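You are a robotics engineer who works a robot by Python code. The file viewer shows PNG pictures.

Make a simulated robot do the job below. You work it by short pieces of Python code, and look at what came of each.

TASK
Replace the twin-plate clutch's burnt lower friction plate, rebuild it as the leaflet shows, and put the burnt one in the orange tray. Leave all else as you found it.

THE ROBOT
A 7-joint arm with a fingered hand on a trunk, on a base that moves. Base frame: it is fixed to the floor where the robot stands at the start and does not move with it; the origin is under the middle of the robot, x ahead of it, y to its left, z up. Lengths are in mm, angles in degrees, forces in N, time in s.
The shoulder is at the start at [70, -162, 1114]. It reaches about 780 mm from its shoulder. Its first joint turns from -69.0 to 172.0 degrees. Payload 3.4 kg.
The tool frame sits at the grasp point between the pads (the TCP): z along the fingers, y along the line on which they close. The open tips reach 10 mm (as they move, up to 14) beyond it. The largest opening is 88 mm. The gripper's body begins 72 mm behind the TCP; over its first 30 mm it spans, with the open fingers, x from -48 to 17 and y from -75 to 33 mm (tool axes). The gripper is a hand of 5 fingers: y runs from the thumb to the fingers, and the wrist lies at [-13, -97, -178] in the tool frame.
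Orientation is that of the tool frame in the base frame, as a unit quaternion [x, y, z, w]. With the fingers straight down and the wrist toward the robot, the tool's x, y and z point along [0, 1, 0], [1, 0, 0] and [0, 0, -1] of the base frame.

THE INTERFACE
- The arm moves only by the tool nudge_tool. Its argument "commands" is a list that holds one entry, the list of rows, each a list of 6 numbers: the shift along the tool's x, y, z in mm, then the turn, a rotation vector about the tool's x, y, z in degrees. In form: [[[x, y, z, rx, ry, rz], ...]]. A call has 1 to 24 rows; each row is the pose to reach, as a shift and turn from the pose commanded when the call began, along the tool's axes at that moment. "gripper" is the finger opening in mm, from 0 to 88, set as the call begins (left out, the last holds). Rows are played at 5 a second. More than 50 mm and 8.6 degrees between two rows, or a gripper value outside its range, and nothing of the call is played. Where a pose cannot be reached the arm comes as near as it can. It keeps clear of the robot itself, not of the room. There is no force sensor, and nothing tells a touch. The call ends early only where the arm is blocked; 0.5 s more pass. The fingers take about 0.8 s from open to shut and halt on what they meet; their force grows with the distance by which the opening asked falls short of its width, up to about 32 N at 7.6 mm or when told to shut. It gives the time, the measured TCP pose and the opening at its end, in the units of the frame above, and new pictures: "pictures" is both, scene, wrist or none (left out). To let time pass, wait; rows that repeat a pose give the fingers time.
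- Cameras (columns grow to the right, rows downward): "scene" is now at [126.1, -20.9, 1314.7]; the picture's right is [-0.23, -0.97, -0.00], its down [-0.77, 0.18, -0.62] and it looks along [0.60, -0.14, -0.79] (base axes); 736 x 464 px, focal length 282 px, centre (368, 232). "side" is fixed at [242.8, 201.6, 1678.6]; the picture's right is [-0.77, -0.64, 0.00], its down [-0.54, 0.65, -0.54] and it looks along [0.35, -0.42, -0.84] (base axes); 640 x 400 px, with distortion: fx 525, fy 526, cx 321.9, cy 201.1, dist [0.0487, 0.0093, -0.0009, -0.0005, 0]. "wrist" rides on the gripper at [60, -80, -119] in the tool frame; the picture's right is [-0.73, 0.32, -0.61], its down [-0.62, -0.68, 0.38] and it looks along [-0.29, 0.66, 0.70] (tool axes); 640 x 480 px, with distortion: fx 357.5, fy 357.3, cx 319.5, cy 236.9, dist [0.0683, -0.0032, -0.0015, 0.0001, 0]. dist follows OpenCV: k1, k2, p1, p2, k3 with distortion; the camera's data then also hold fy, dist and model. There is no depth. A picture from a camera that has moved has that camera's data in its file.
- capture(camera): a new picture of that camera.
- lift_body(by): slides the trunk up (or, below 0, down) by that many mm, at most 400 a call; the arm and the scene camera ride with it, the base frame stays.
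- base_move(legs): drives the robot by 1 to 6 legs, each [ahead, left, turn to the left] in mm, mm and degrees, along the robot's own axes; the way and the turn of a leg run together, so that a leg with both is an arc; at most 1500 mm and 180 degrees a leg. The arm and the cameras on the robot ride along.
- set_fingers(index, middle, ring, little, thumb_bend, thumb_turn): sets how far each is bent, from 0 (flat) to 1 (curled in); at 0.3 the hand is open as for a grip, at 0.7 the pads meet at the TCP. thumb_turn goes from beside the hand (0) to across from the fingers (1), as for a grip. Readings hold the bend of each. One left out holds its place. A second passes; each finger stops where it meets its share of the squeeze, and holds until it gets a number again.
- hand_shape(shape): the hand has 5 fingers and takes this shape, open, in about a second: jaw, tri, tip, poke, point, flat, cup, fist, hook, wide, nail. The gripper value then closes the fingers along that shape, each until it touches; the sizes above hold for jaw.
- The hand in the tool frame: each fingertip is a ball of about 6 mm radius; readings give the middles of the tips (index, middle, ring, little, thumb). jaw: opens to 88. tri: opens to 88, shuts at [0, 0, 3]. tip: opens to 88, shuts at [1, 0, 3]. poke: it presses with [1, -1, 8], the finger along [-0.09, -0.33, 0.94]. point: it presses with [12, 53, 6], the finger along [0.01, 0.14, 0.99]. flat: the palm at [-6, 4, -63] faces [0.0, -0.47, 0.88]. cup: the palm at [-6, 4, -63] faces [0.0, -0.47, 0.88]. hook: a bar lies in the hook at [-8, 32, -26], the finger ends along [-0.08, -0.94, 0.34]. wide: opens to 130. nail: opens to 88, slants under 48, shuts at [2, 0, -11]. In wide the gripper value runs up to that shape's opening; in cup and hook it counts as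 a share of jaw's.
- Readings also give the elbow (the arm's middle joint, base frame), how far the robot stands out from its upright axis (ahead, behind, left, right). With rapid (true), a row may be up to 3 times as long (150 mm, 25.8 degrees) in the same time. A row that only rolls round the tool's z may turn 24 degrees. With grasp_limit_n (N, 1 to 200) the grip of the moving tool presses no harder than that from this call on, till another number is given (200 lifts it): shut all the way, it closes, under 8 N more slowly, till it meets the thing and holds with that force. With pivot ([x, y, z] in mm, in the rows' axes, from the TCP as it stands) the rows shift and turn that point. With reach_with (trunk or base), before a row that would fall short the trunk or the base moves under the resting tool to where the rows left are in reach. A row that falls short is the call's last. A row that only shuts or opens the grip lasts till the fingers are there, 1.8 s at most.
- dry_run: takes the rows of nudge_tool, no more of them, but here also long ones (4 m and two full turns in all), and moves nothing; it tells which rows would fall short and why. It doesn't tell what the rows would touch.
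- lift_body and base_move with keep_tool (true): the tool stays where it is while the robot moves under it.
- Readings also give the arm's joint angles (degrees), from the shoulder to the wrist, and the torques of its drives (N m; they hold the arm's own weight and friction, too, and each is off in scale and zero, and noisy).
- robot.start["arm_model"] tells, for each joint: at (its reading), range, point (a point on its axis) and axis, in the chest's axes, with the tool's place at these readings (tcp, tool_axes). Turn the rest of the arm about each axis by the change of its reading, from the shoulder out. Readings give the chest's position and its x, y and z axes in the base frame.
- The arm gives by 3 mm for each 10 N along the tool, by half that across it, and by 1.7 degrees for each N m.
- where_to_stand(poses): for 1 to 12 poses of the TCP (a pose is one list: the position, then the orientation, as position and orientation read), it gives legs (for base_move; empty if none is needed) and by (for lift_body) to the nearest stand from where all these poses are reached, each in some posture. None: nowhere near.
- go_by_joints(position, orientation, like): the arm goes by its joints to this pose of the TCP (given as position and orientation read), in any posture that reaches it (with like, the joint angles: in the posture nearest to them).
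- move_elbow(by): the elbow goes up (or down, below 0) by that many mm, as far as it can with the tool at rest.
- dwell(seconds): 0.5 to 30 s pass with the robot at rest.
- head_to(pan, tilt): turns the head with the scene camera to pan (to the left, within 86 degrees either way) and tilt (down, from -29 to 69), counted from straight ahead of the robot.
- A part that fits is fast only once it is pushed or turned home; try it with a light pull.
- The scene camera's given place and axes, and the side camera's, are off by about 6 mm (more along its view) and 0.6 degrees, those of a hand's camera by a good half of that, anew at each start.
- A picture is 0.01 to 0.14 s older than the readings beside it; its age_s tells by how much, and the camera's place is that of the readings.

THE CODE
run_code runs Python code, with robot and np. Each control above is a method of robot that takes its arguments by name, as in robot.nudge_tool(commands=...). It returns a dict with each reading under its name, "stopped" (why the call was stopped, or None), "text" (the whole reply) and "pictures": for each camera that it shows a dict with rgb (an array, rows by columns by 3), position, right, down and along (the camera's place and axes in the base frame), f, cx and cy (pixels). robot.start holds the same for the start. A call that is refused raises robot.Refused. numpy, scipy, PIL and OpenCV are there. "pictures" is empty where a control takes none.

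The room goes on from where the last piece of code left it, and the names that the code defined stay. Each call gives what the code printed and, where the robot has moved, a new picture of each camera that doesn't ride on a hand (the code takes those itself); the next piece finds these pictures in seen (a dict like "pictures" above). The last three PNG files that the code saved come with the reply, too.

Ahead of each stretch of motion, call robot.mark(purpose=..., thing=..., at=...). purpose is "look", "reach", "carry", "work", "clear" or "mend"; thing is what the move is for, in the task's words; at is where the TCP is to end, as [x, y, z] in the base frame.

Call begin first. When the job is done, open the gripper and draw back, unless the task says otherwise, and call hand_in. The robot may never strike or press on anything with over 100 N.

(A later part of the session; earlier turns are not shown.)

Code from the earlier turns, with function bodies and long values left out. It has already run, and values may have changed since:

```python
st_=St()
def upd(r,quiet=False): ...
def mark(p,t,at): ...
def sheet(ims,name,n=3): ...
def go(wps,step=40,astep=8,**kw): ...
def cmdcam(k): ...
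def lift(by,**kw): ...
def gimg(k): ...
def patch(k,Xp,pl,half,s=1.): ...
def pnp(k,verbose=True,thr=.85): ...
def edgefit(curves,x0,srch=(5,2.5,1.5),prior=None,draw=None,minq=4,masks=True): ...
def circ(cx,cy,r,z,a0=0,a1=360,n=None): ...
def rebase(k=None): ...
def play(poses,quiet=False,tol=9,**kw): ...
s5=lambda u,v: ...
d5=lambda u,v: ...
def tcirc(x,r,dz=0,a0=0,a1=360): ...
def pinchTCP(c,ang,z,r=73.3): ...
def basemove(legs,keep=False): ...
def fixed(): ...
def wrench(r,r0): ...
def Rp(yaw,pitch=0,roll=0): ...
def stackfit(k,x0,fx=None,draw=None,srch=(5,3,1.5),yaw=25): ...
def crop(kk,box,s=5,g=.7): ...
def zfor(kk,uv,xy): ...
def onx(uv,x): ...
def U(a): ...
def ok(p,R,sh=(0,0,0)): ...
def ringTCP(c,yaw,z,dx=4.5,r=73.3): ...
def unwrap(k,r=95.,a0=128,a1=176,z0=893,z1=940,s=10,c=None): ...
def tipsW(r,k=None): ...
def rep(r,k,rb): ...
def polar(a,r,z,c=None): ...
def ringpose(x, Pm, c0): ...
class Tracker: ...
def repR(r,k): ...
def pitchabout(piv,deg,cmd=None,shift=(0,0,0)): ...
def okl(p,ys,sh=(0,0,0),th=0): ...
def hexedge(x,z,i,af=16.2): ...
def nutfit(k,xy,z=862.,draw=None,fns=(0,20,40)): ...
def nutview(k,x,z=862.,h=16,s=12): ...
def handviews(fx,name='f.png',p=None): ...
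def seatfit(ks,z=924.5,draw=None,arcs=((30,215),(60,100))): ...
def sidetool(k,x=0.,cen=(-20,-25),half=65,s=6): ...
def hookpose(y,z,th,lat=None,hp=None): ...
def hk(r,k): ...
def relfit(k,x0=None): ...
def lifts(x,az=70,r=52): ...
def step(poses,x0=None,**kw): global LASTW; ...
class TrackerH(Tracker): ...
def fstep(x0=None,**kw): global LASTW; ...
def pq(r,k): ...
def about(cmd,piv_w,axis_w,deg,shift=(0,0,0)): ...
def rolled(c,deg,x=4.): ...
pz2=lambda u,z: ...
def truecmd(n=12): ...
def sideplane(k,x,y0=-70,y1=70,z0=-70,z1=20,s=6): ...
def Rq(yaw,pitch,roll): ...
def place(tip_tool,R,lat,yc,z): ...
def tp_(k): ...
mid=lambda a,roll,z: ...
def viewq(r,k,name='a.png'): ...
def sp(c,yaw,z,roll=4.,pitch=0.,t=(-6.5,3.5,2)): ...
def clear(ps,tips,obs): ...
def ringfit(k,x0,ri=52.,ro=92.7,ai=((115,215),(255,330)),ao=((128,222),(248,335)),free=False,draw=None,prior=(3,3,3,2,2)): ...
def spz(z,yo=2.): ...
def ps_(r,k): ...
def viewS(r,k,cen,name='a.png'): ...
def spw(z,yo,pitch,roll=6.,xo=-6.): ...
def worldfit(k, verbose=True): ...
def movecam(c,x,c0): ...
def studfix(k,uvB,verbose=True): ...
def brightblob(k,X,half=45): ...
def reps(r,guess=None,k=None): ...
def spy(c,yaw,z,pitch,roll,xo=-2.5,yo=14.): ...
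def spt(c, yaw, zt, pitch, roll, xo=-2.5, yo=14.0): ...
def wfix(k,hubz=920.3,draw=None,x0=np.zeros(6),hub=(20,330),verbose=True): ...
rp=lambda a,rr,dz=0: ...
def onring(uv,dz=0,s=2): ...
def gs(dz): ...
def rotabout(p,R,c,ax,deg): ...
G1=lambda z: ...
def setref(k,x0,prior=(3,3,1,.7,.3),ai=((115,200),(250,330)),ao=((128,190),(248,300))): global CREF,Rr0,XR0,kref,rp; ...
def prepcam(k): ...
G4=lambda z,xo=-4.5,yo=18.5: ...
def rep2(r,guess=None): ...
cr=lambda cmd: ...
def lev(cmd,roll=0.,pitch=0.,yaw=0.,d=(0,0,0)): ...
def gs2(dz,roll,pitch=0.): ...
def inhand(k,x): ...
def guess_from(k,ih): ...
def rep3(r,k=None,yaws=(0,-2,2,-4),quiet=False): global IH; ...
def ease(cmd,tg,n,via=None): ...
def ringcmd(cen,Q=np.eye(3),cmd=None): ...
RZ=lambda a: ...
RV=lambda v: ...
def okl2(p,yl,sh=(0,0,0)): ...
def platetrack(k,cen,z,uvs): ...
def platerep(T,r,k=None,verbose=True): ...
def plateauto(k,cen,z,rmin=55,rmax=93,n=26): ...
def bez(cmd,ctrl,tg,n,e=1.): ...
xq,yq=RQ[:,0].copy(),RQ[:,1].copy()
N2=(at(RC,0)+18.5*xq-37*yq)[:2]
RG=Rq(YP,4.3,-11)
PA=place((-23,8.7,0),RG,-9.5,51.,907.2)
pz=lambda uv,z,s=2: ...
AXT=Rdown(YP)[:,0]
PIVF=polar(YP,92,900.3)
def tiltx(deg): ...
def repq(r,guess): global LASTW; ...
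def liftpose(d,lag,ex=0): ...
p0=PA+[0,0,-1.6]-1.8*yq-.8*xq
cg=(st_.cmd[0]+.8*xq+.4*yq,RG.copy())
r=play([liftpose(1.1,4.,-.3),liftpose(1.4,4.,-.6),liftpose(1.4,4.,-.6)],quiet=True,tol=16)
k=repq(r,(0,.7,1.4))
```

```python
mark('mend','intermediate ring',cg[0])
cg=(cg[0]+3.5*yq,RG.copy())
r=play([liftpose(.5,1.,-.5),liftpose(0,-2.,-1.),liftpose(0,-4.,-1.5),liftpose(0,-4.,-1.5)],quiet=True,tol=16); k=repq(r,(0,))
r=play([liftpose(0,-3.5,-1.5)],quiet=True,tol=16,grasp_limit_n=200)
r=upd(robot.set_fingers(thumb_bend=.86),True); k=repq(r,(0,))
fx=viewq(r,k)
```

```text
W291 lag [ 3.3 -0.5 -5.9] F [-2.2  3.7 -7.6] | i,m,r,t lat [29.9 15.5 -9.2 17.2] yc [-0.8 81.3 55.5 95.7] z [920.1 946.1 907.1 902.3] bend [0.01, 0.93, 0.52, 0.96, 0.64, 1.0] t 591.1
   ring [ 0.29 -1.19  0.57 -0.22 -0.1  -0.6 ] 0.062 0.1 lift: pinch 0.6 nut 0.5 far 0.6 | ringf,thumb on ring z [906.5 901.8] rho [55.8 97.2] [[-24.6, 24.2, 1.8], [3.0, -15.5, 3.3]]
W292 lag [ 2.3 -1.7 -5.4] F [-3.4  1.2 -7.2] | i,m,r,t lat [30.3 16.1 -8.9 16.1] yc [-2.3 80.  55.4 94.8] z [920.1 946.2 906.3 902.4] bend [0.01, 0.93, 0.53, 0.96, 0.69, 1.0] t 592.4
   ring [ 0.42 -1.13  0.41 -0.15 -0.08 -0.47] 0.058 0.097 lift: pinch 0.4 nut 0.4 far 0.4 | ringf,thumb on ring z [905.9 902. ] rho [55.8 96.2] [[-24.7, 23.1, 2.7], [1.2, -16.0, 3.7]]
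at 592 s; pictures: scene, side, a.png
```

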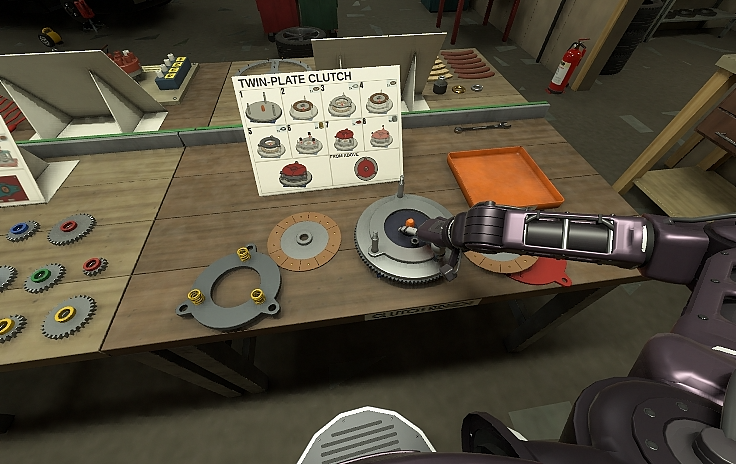

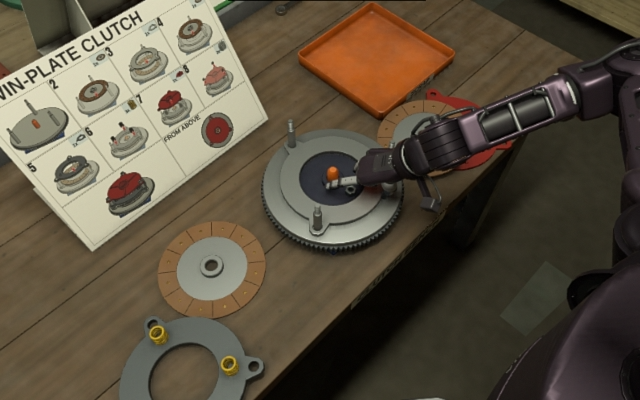

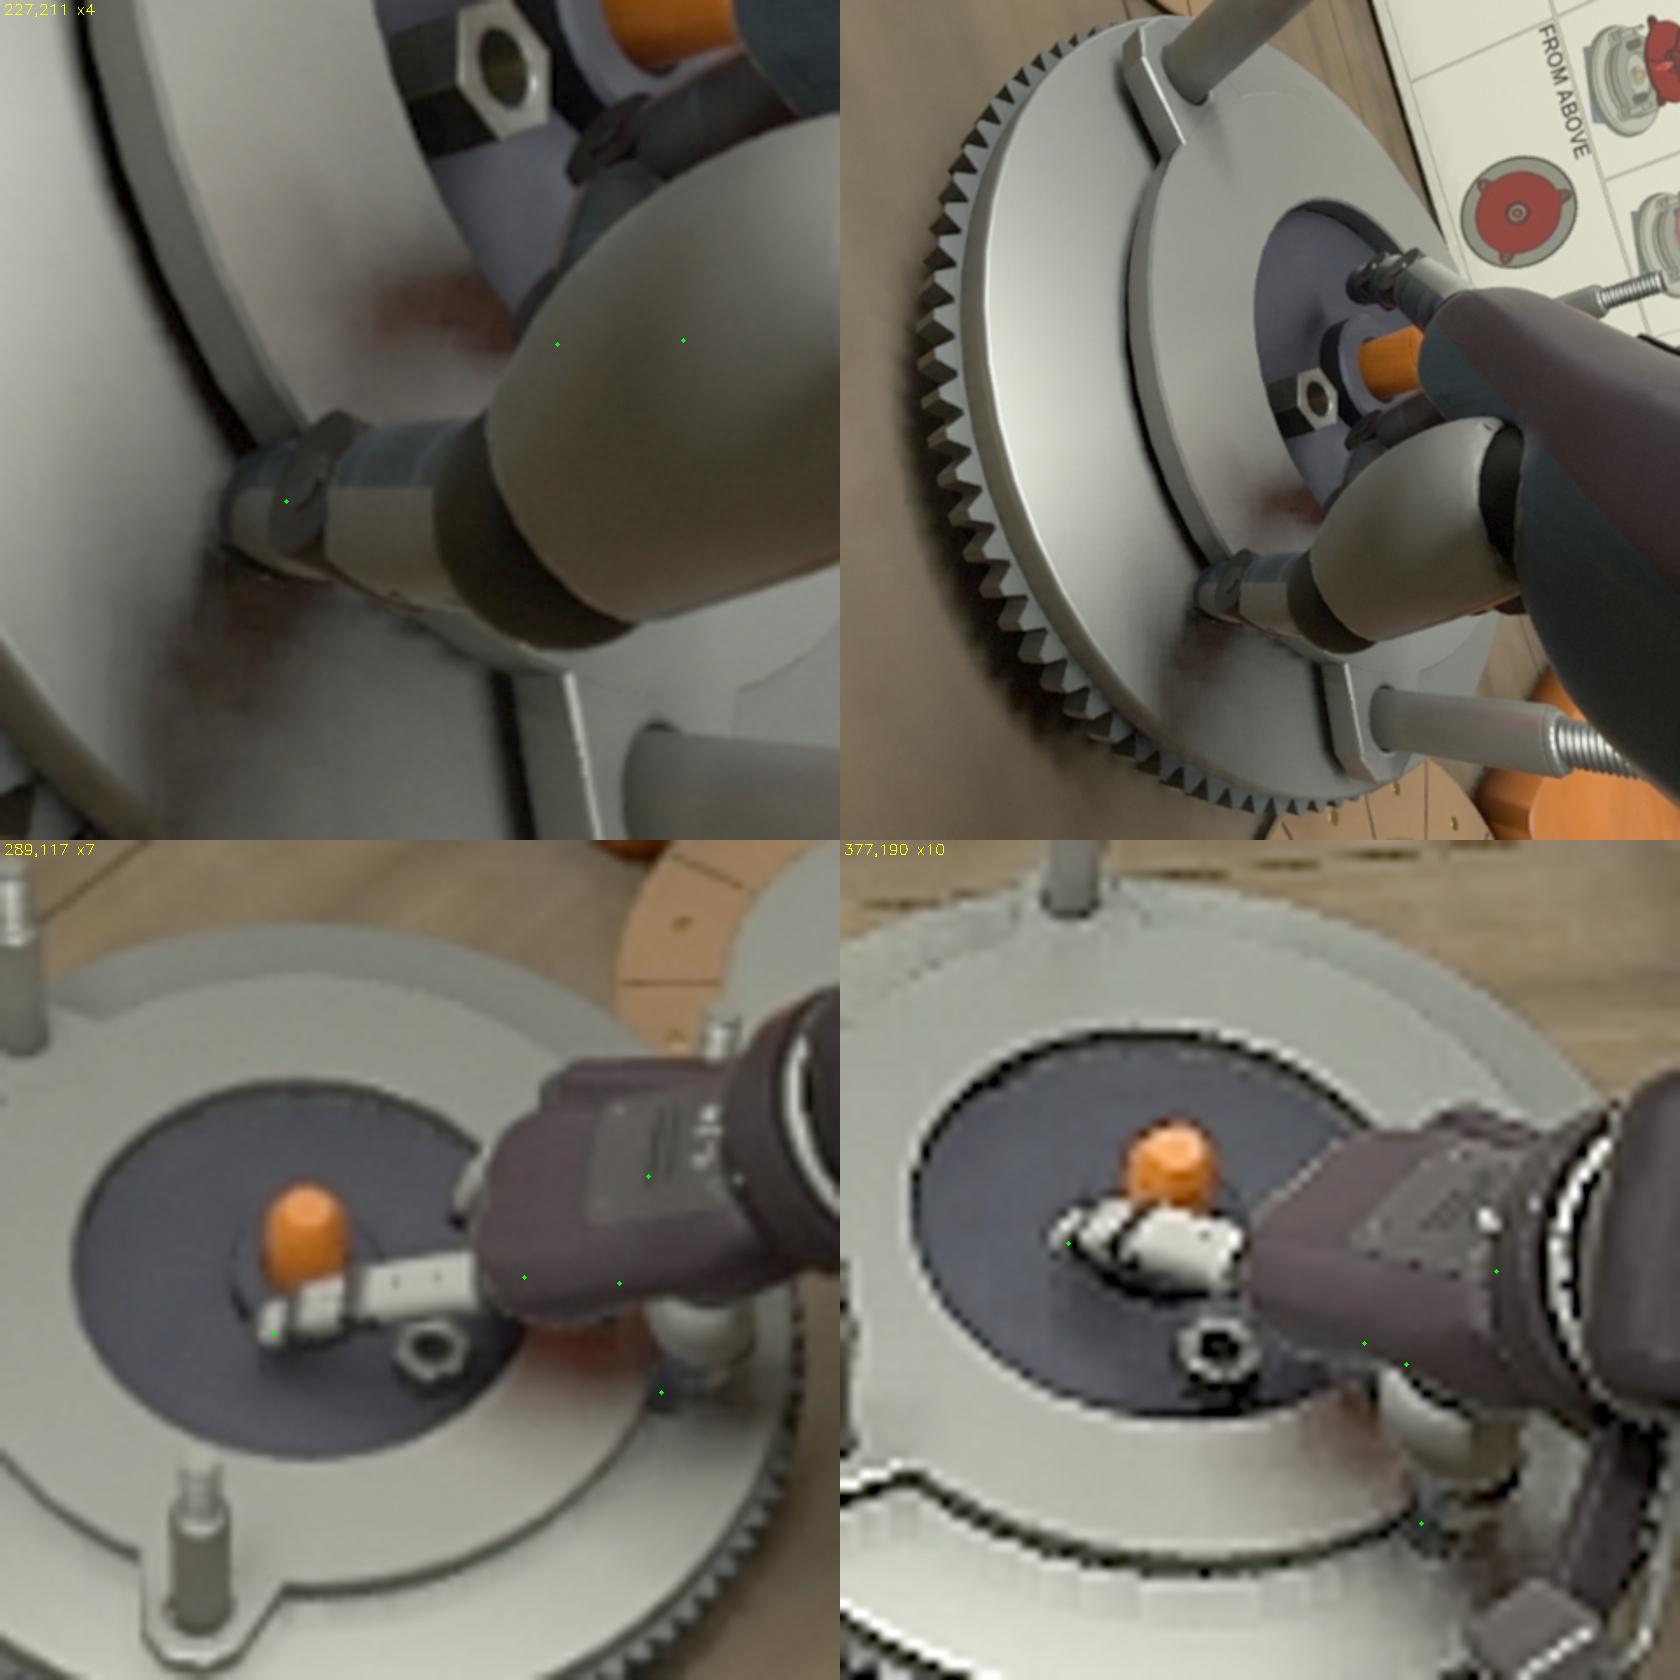

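```python
cg=(cg[0]+7*yq+2.*xq,RG.copy())
r=play([(liftpose(0,-3.5,-1.2)[0]-3.5*yq,liftpose(0,-3.5,-1.2)[1]),liftpose(0,-3.,-.8),liftpose(0,-2.5,-.5),liftpose(0,-2.5,-.5)],quiet=True,tol=16); k=repq(r,(0,))
fx=viewq(r,k)
```

```text
W293 lag [ 3.6  0.9 -3.6] F [-1.7  5.6 -4.9] | i,m,r,t lat [30.3 16.4 -8.6 16.3] yc [-7.4 74.4 54.6 95.3] z [917.9 945.8 905.2 902.4] bend [0.01, 0.93, 0.57, 0.96, 0.64, 1.0] t 593.3
   ring [ 0.65 -0.99  0.26 -0.18 -0.13 -0.39] 0.046 0.075 lift: pinch 0.2 nut 0.2 far 0.3 | ringf,thumb on ring z [904.9 902.3] rho [55.2 97. ] [[-24.4, 19.3, 3.1], [1.2, -21.1, 4.0]]
at 593 s; pictures: scene, side, a.png
```

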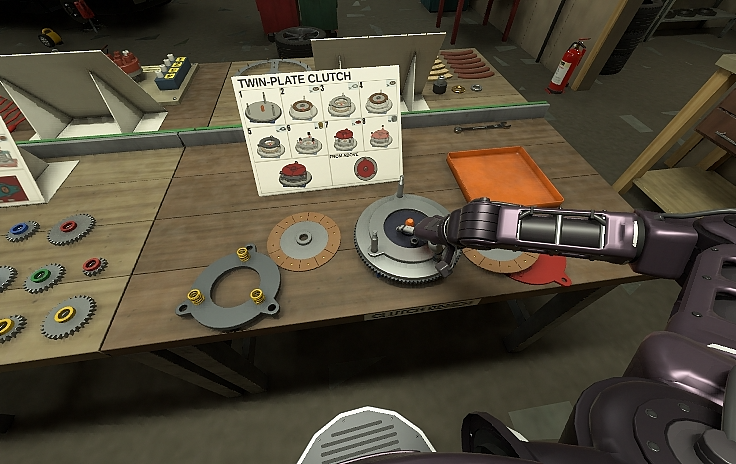

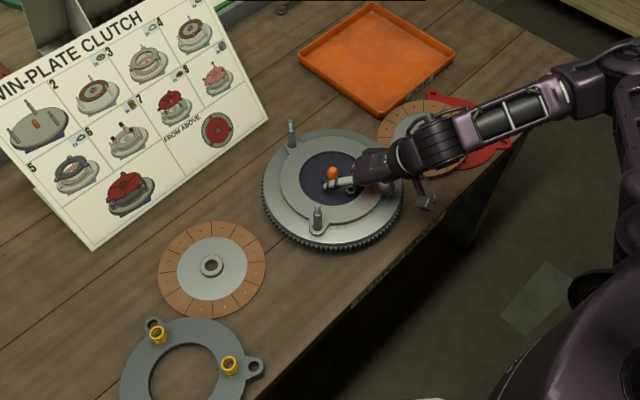

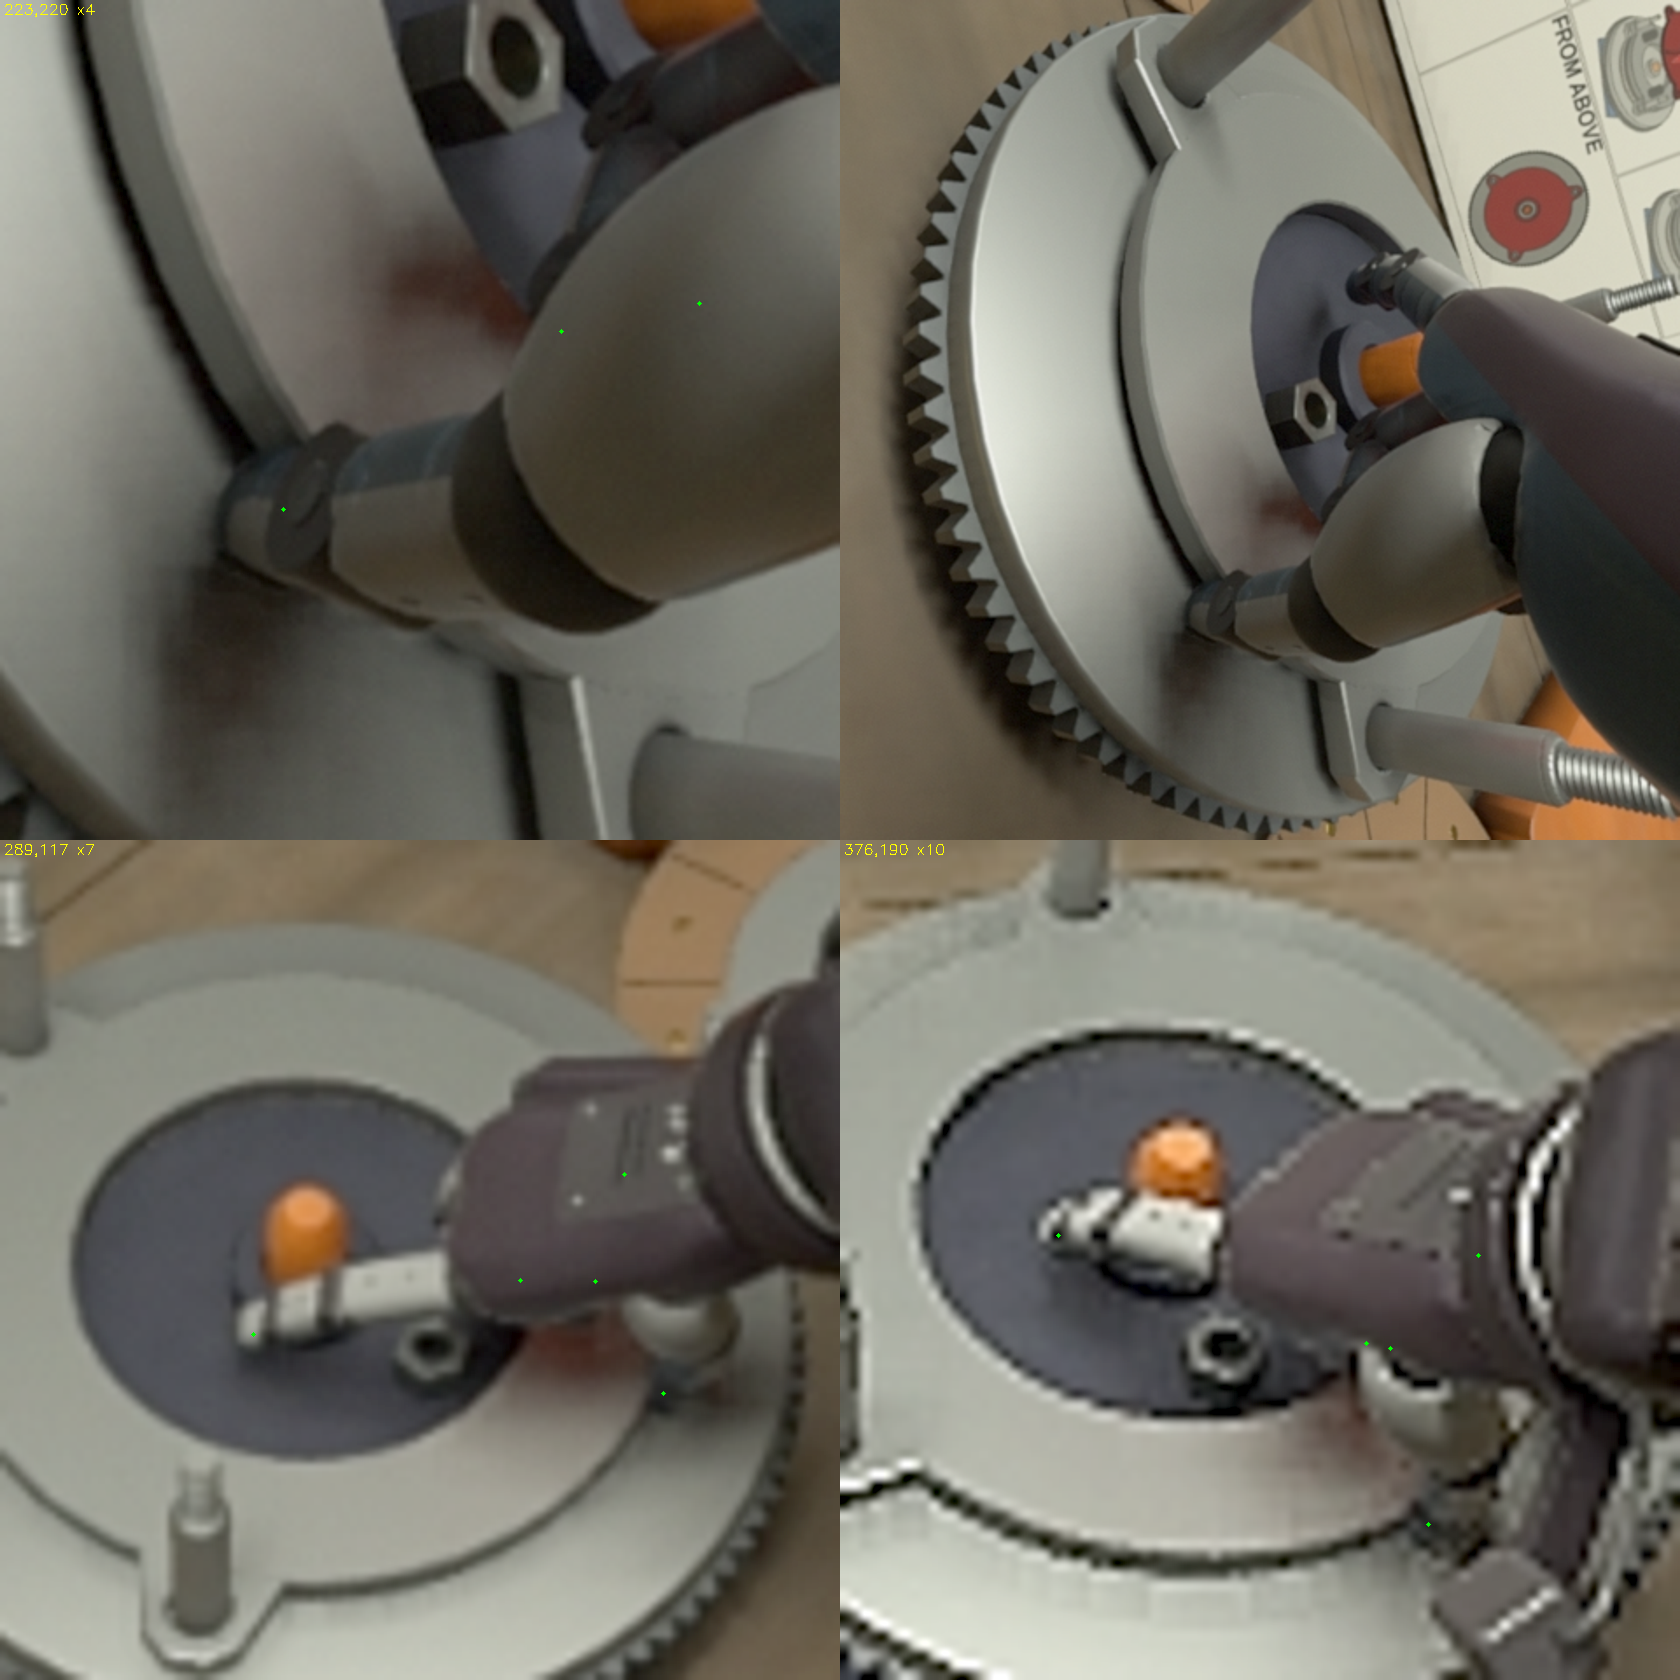

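```python
def liftpose(d,lag,ex=0):
    c_=about(cg,PIVF,AXT,d,(0,0,lag)); return about(c_,c_[0]+c_[1]@np.array([-24.6,20.,2.8]),AXT,ex)
mark('work','intermediate ring',liftpose(5.5,4)[0])
r=play([liftpose(0,-.5,-.5),liftpose(0,1.5,-.5),liftpose(0,3.,-.5),liftpose(0,4.2,-.5),liftpose(.2,4.8,-.5),liftpose(.5,5.,-.5),liftpose(.5,5.,-.5)],quiet=True,tol=16); k=repq(r,(0,.7,1.4))
sheet([unwrap(kk,95.,150,205,890,920) for kk in ('W293',k)],'b.png',2)
```

```text
W294 lag [3.8 1.4 2.9] F [-2.6  5.8  5.6] | i,m,r,t lat [29.8 15.6 -7.8 16.5] yc [-7.  74.4 55.1 96.4] z [919.7 948.3 907.3 904.5] bend [0.01, 0.93, 0.57, 0.96, 0.7, 0.99] t 594.8
   ring [ 0.46 -0.98  0.12  0.01 -0.01 -0.21] 0.037 0.074 lift: pinch 0.1 nut 0.1 far 0.1 | ringf,thumb on ring z [907.2 904.4] rho [55.5 97.9] [[-23.4, 19.2, 2.9], [1.7, -21.6, 4.5]]
at 595 s; pictures: scene, side, b.png
```

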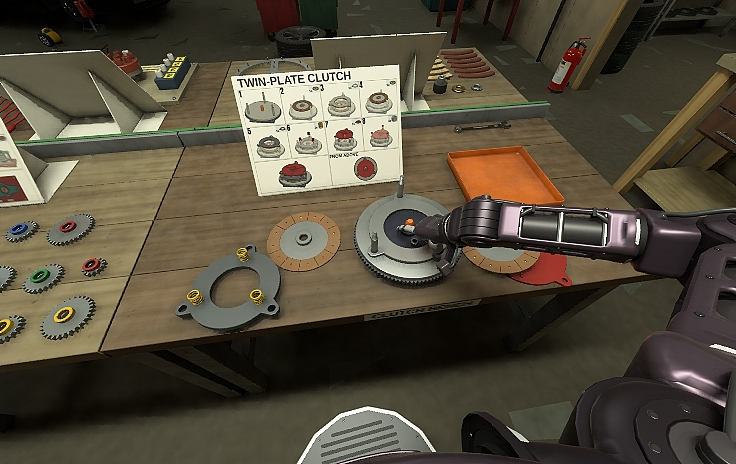

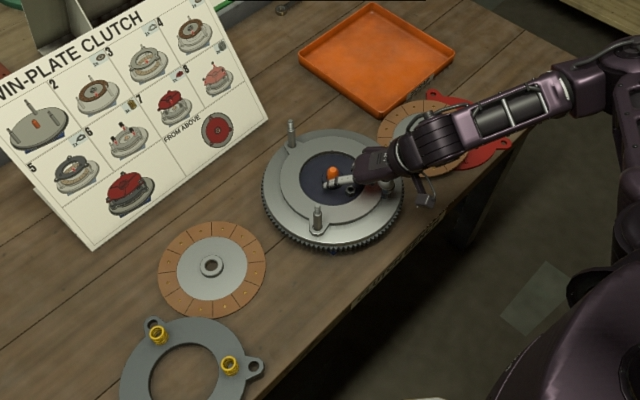

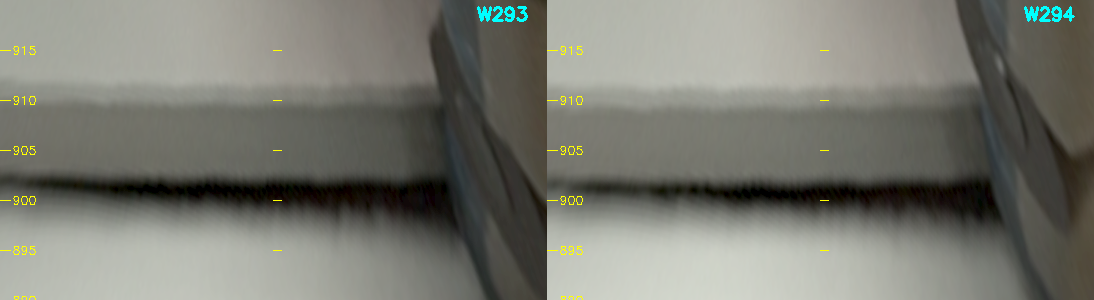

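```python
r=play([liftpose(.7,5.,.2),liftpose(.9,5.,1.),liftpose(.9,5.,1.)],quiet=True,tol=16); k=repq(r,(0,.7,1.4))
sheet([unwrap(kk,95.,150,205,890,920) for kk in ('W294',k)],'b.png',2)
```

```text
W295 lag [4.1 1.2 3.1] F [-1.7  5.6  5.5] | i,m,r,t lat [30.4 16.2 -7.6 16.9] yc [-7.2 73.3 55.2 94.2] z [918.7 949.7 908.3 906.8] bend [0.01, 0.93, 0.57, 0.96, 0.7, 0.99] t 595.5
   ring [ 0.67 -0.72  0.7  -0.24  0.25 -0.11] 0.032 0.07 lift: pinch 1.1 nut 1.0 far 0.2 | ringf,thumb on ring z [907.3 905.6] rho [55.9 96.1] [[-23.4, 19.2, 2.9], [1.8, -19.4, 4.1]]
at 596 s; pictures: scene, side, b.png
```

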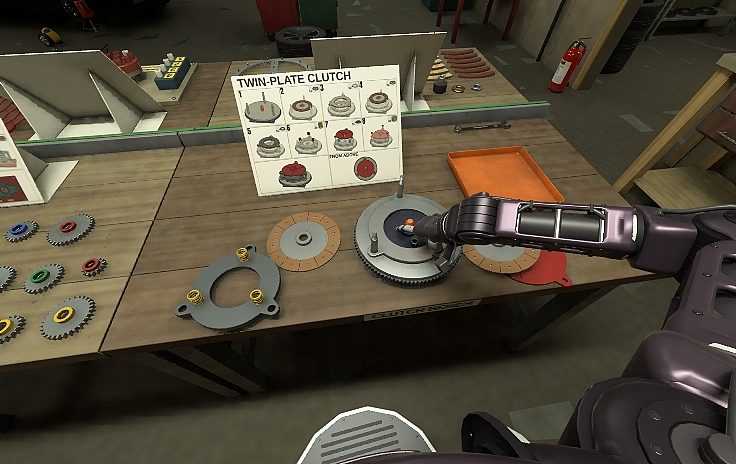

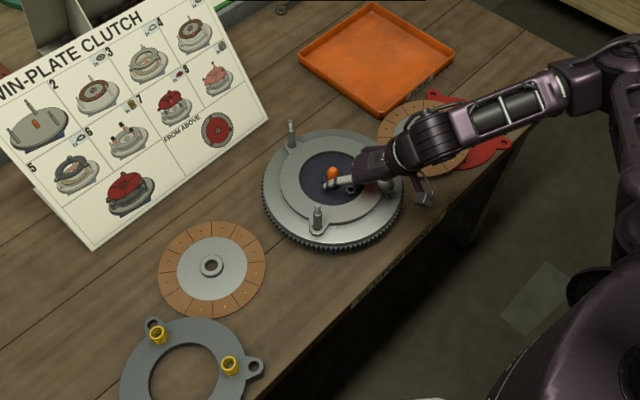

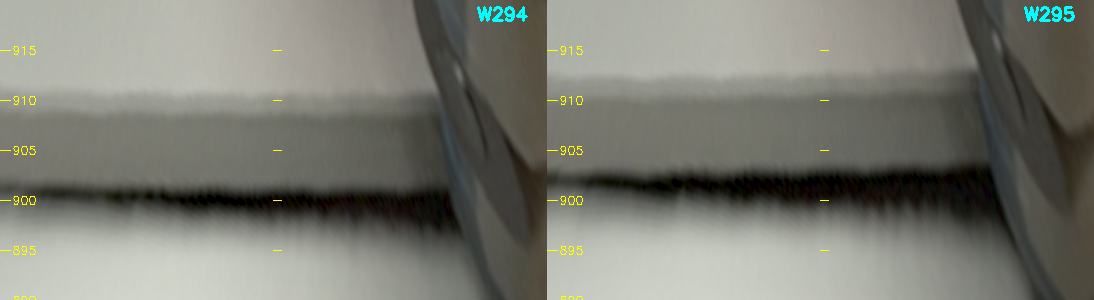

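```python
r=play([liftpose(d,5.,1.) for d in (1.15,1.45,1.75,2.,2.)],quiet=True,tol=16); k=repq(r,(.4,1.4,2.))
sheet([unwrap(kk,95.,150,205,890,925) for kk in ('W295',k)],'b.png',2)
```

```text
W296 lag [3.9 1.2 2.4] F [-3.   4.5  6.2] | i,m,r,t lat [30.  16.3 -7.8 16.8] yc [-7.8 72.1 55.  94. ] z [920.6 953.5 911.7 911. ] bend [0.01, 0.93, 0.57, 0.96, 0.7, 0.98] t 596.7
   ring [ 0.53 -0.35  2.64 -0.99  1.17 -0.11] 0.031 0.066 lift: pinch 4.2 nut 4.0 far 0.2 | ringf,thumb on ring z [907.6 906. ] rho [55.9 96. ] [[-23.4, 19.2, 2.9], [1.8, -19.4, 4.1]]
at 597 s; pictures: scene, side, b.png
```

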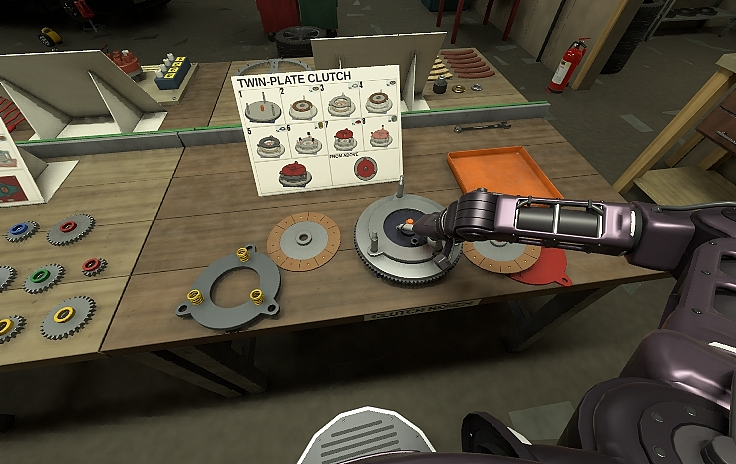

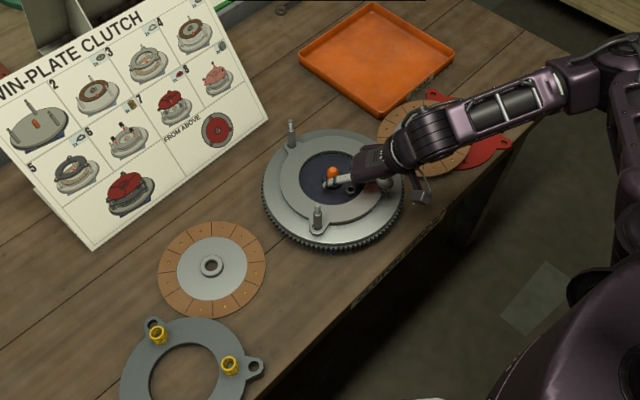

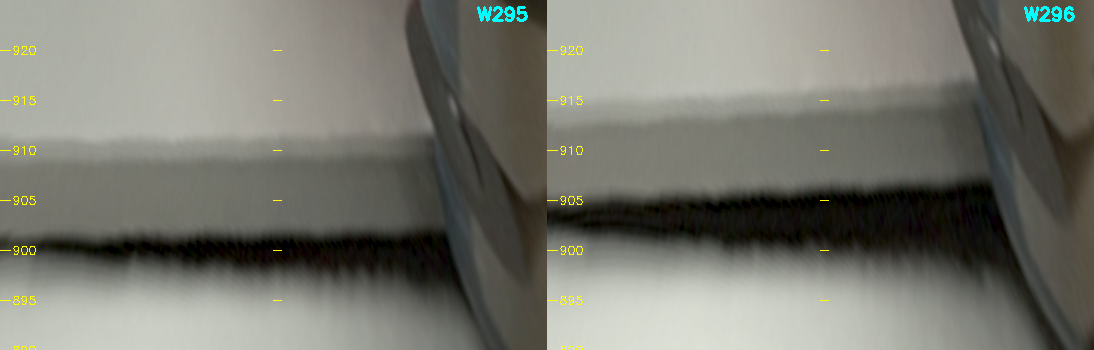

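```python
r=play([liftpose(d,5.,1.) for d in (2.3,2.7,3.1,3.5,3.9,4.1,4.1)],quiet=True,tol=16); k=repq(r,(1.5,2.7,3.6))
sheet([unwrap(kk,95.,150,205,890,930) for kk in ('W296',k)],'b.png',2)
```

```text
W297 lag [4.7 1.3 3.9] F [-2.5  6.1  7. ] | i,m,r,t lat [30.4 16.5 -7.3 17.2] yc [-7.8 70.9 55.2 94.3] z [922.  957.9 915.5 916.2] bend [0.01, 0.93, 0.57, 0.96, 0.7, 0.98] t 598.2
   ring [ 0.23 -0.52  4.46 -1.57  2.22 -0.05] 0.037 0.088 lift: pinch 7.3 nut 7.1 far 0.1 | ringf,thumb on ring z [908.4 907.4] rho [55.9 96.1] [[-23.4, 19.2, 2.9], [1.8, -19.4, 4.1]]
at 598 s; pictures: scene, side, b.png
```

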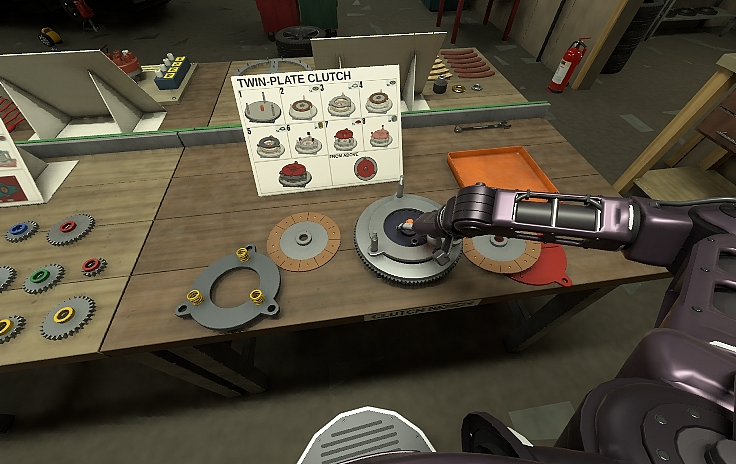

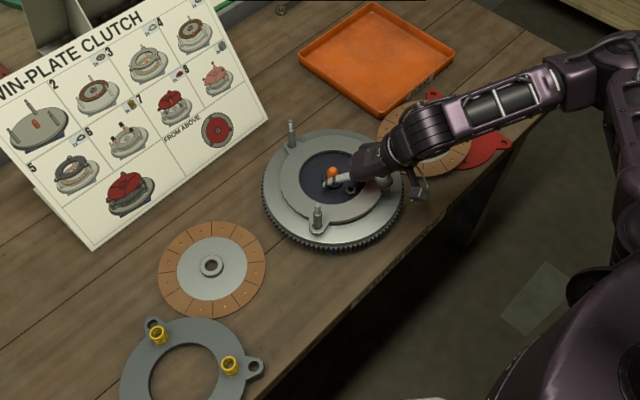

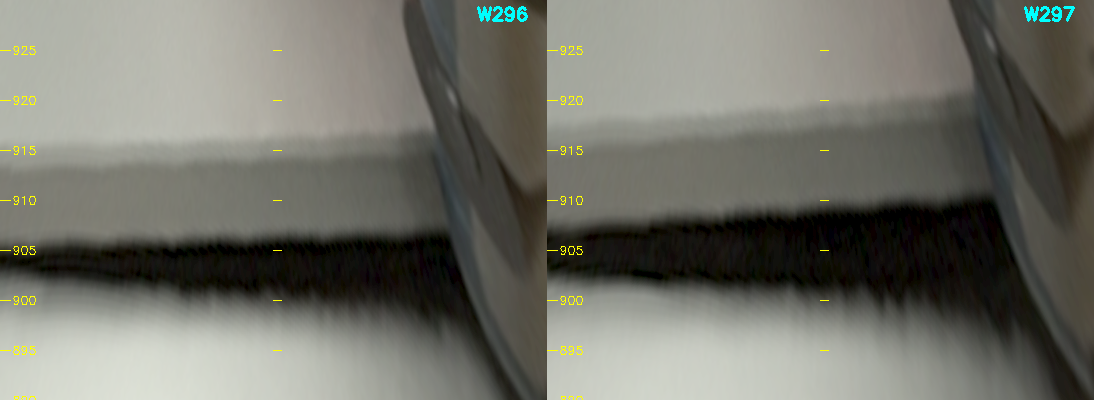

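```python
cg0=cg
def LP(d,lag,ex,out,lat=0):
    c_=liftpose(d,lag,ex); return (c_[0]-out*yq+lat*xq,c_[1])
r=play([LP(4.1,4.8,.8,2,.6),LP(4.1,4.7,.5,4,1.2),LP(4.1,4.7,.2,6,1.6),LP(4.1,4.7,.2,6,1.6)],quiet=True,tol=16); k=repq(r,(1.5,2.7,3.6))
sheet([unwrap(kk,95.,150,205,890,930) for kk in ('W297',k)],'b.png',2)
```

```text
W298 lag [1.6 0.2 2.9] F [-0.2  0.5  5.6] | i,m,r,t lat [32.  17.8 -7.8 17. ] yc [-4.8 74.4 56.4 94.2] z [924.  958.4 917.  916.7] bend [0.01, 0.93, 0.54, 0.96, 0.65, 1.0] t 599.2
   ring [ 0.35 -0.53  4.49 -1.5   2.18 -0.03] 0.038 0.083 lift: pinch 7.2 nut 7.0 far 0.3 | ringf,thumb on ring z [909.9 908. ] rho [57.2 96.2] [[-25.3, 20.5, 2.4], [0.5, -16.7, 3.5]]
at 599 s; pictures: scene, side, b.png
```

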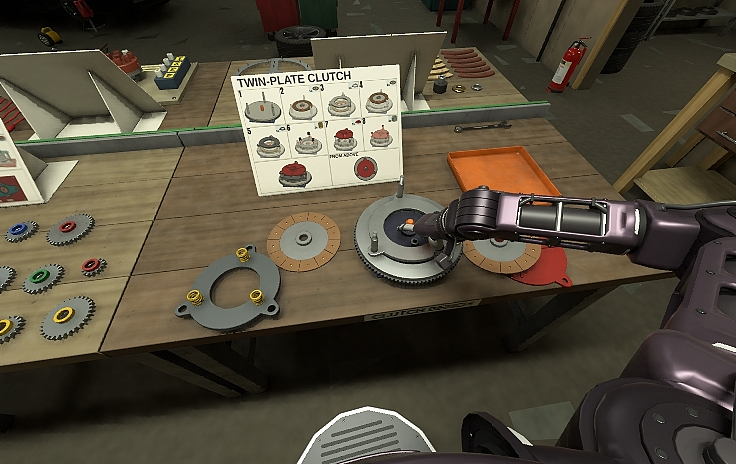

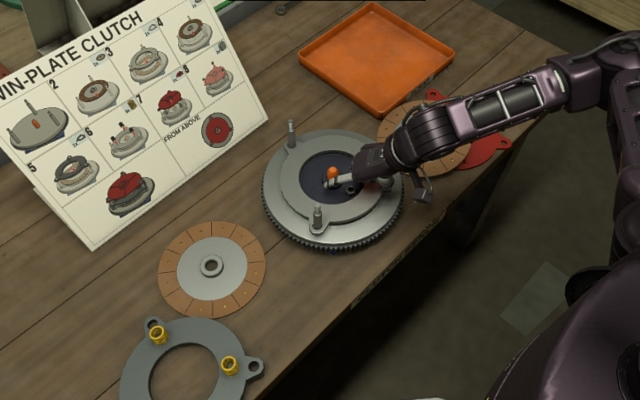

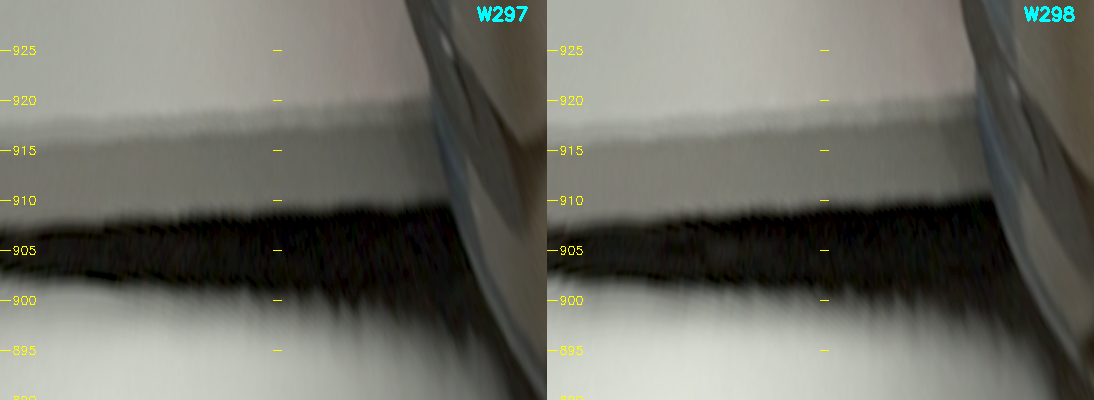

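```python
mark('mend','intermediate ring',LP(0,-4,-.8,3.5,1.)[0])
r=play([LP(2.6,4,.2,5.5,1.5),LP(1.,2.,0,4.5,1.2),LP(0,-1.5,-.4,3.5,1.),LP(0,-4.,-.8,3.5,1.),LP(0,-4.5,-.8,3.5,1.),LP(0,-4.5,-.8,3.5,1.),LP(0,-4.5,-.8,3.5,1.)],quiet=True,tol=16); k=repq(r,(0,))
print(nutfit(k,N2,912.3,fns=(28,)),N2)
fx=viewq(r,k)
```

```text
W299 lag [ 1.6 -1.5 -8.6] F [ -1.9   1.2 -12.7] | i,m,r,t lat [32.6 19.  -6.7 16.9] yc [-6.4 76.  57.6 94.9] z [922.5 948.8 910.  904.3] bend [0.01, 0.93, 0.59, 0.96, 0.7, 1.0] t 600.9
   ring [ 0.77 -0.61  0.14  0.12 -0.07  0.04] 0.063 0.093 lift: pinch 0.0 nut 0.0 far 0.3 | ringf,thumb on ring z [910.  904.3] rho [58.2 96.9] [[-24.9, 16.9, 2.2], [-0.2, -20.0, 4.9]]
(array([ 534.1, -234. ,   29.4]), 4.9) [ 533.45 -233.34]
at 601 s; pictures: scene, side, a.png
```

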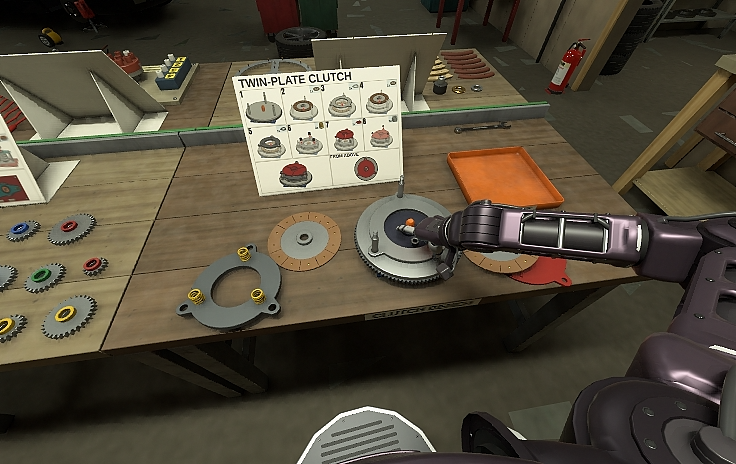

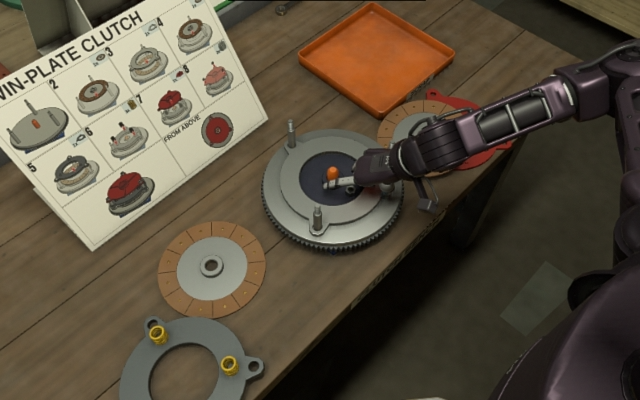

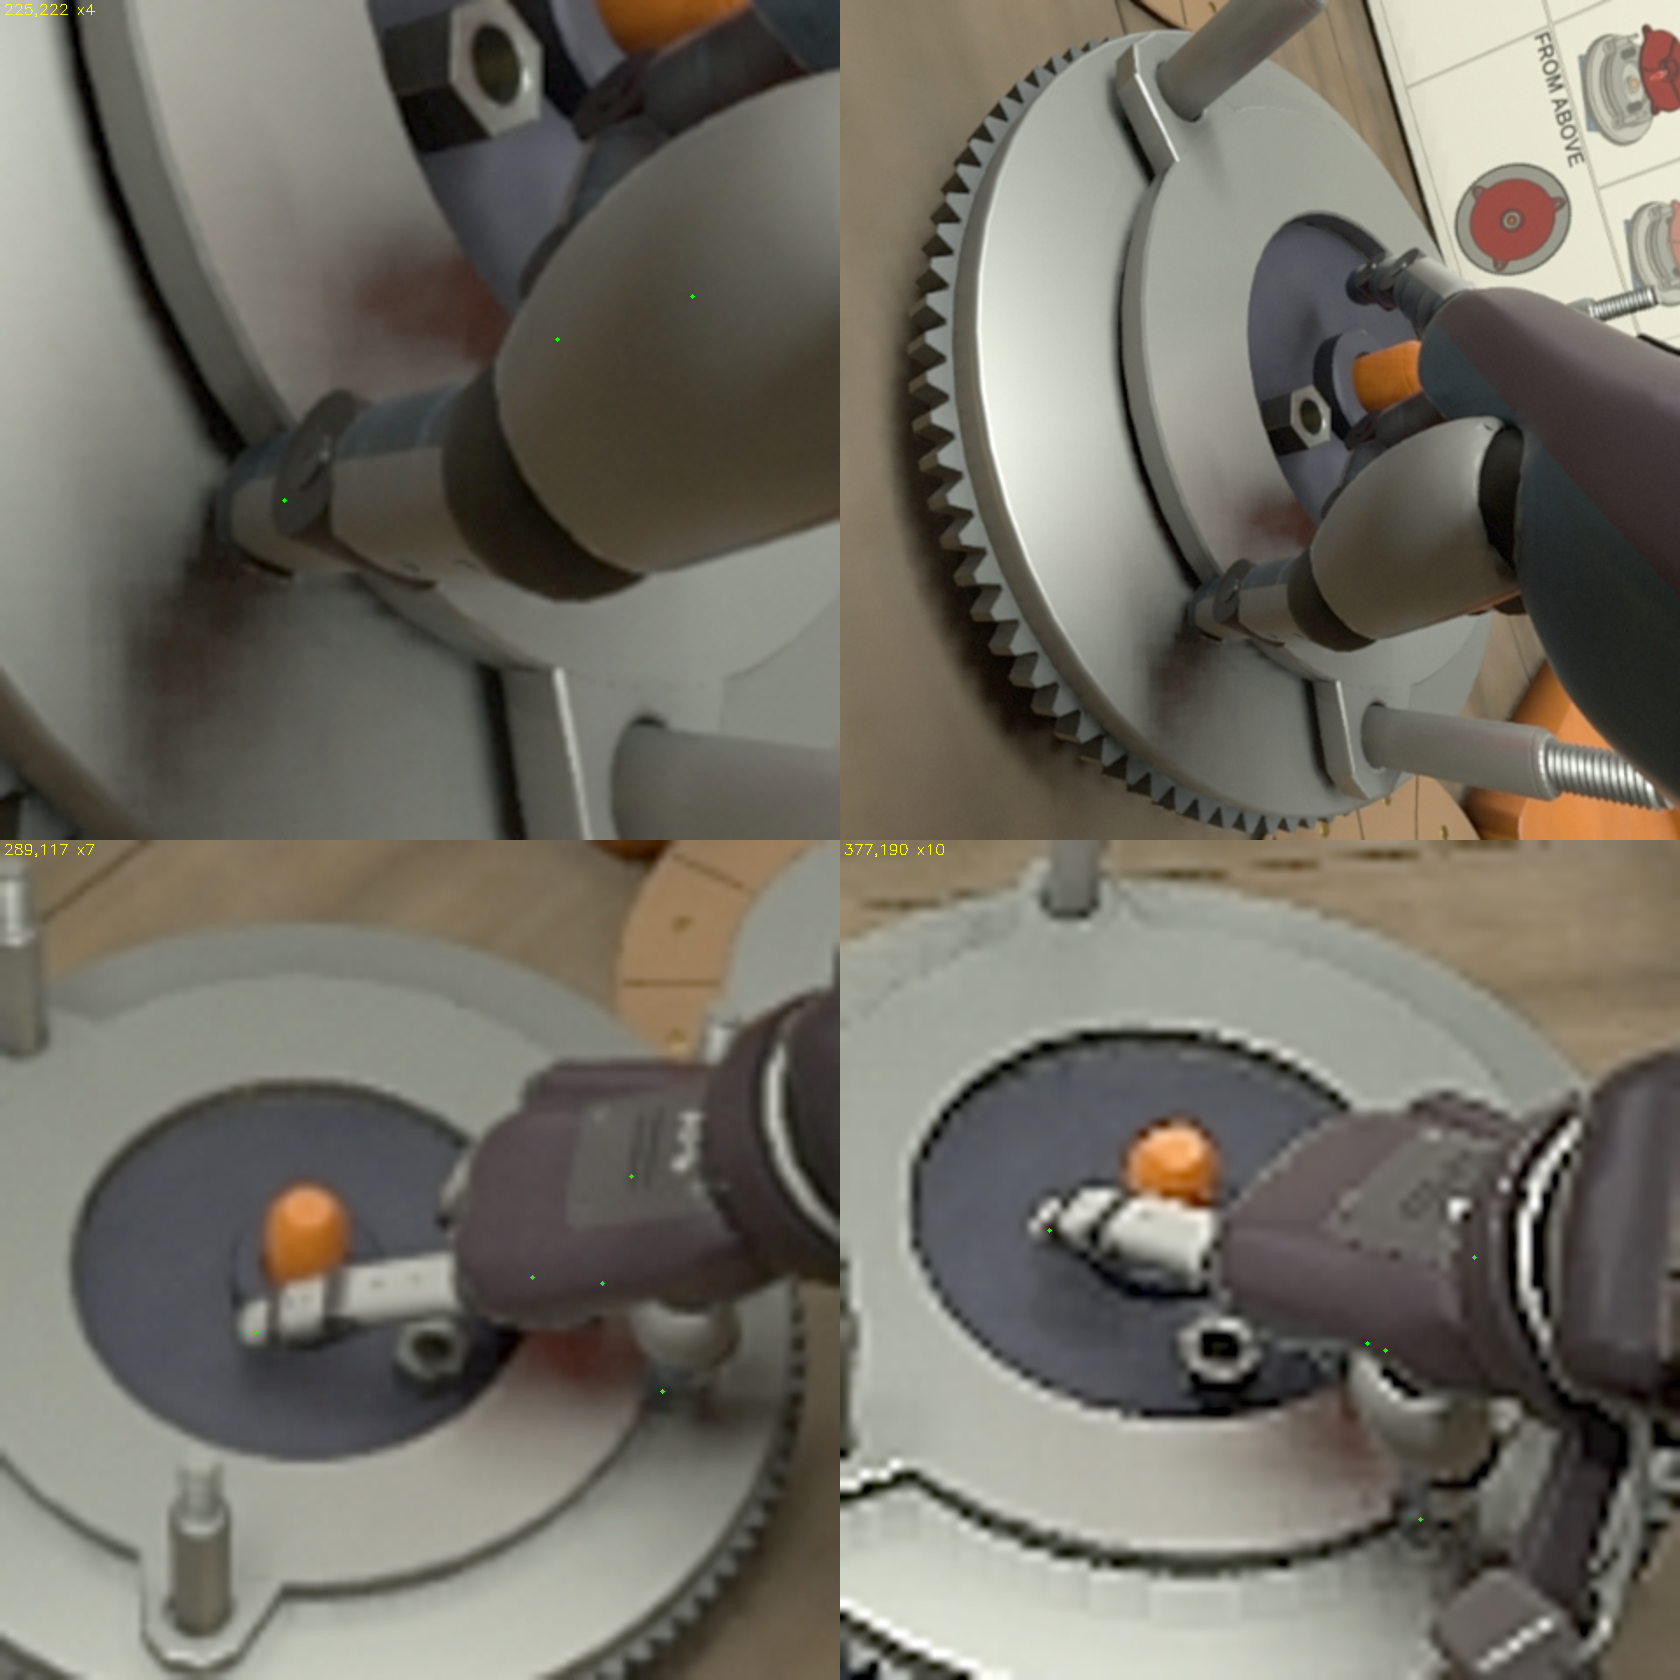

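```python
r=upd(robot.set_fingers(ring=.50),True); k=repq(r,(0,))
r=upd(robot.set_fingers(ring=.67),True); k=repq(r,(0,))
fx=viewq(r,k)
```

```text
W300 lag [ 1.  -1.7 -5.6] F [-2.4 -0.6 -7. ] | i,m,r,t lat [31.9 18.5 -7.1 16.9] yc [-7.2 74.8 45.9 96.3] z [918.7 945.8 906.4 901.6] bend [0.01, 0.93, 0.49, 0.96, 0.7, 1.0] t 601.7
   ring [ 0.98 -0.56  0.06  0.   -0.14 -0.06] 0.06 0.085 lift: pinch -0.1 nut -0.1 far 0.3 | ringf,thumb on ring z [906.4 901.8] rho [46.9 98.5] [[-25.1, 28.1, 1.7], [-0.3, -22.0, 4.9]]
W301 lag [-1.3 -3.1 -5.1] F [-3.1 -8.  -4. ] | i,m,r,t lat [32.8 18.7 -6.6 15.8] yc [-9.9 72.2 56.  96.2] z [918.4 945.3 906.2 901. ] bend [0.01, 0.93, 0.61, 0.96, 0.7, 0.99] t 603.0
   ring [ 0.72 -0.8  -0.04  0.18 -0.1   0.11] 0.074 0.085 lift: pinch -0.2 nut -0.2 far 0.2 | ringf,thumb on ring z [906.4 901.3] rho [56.5 98. ] [[-24.9, 15.1, 2.2], [-1.3, -24.7, 5.3]]
at 603 s; pictures: scene, side, a.png
```

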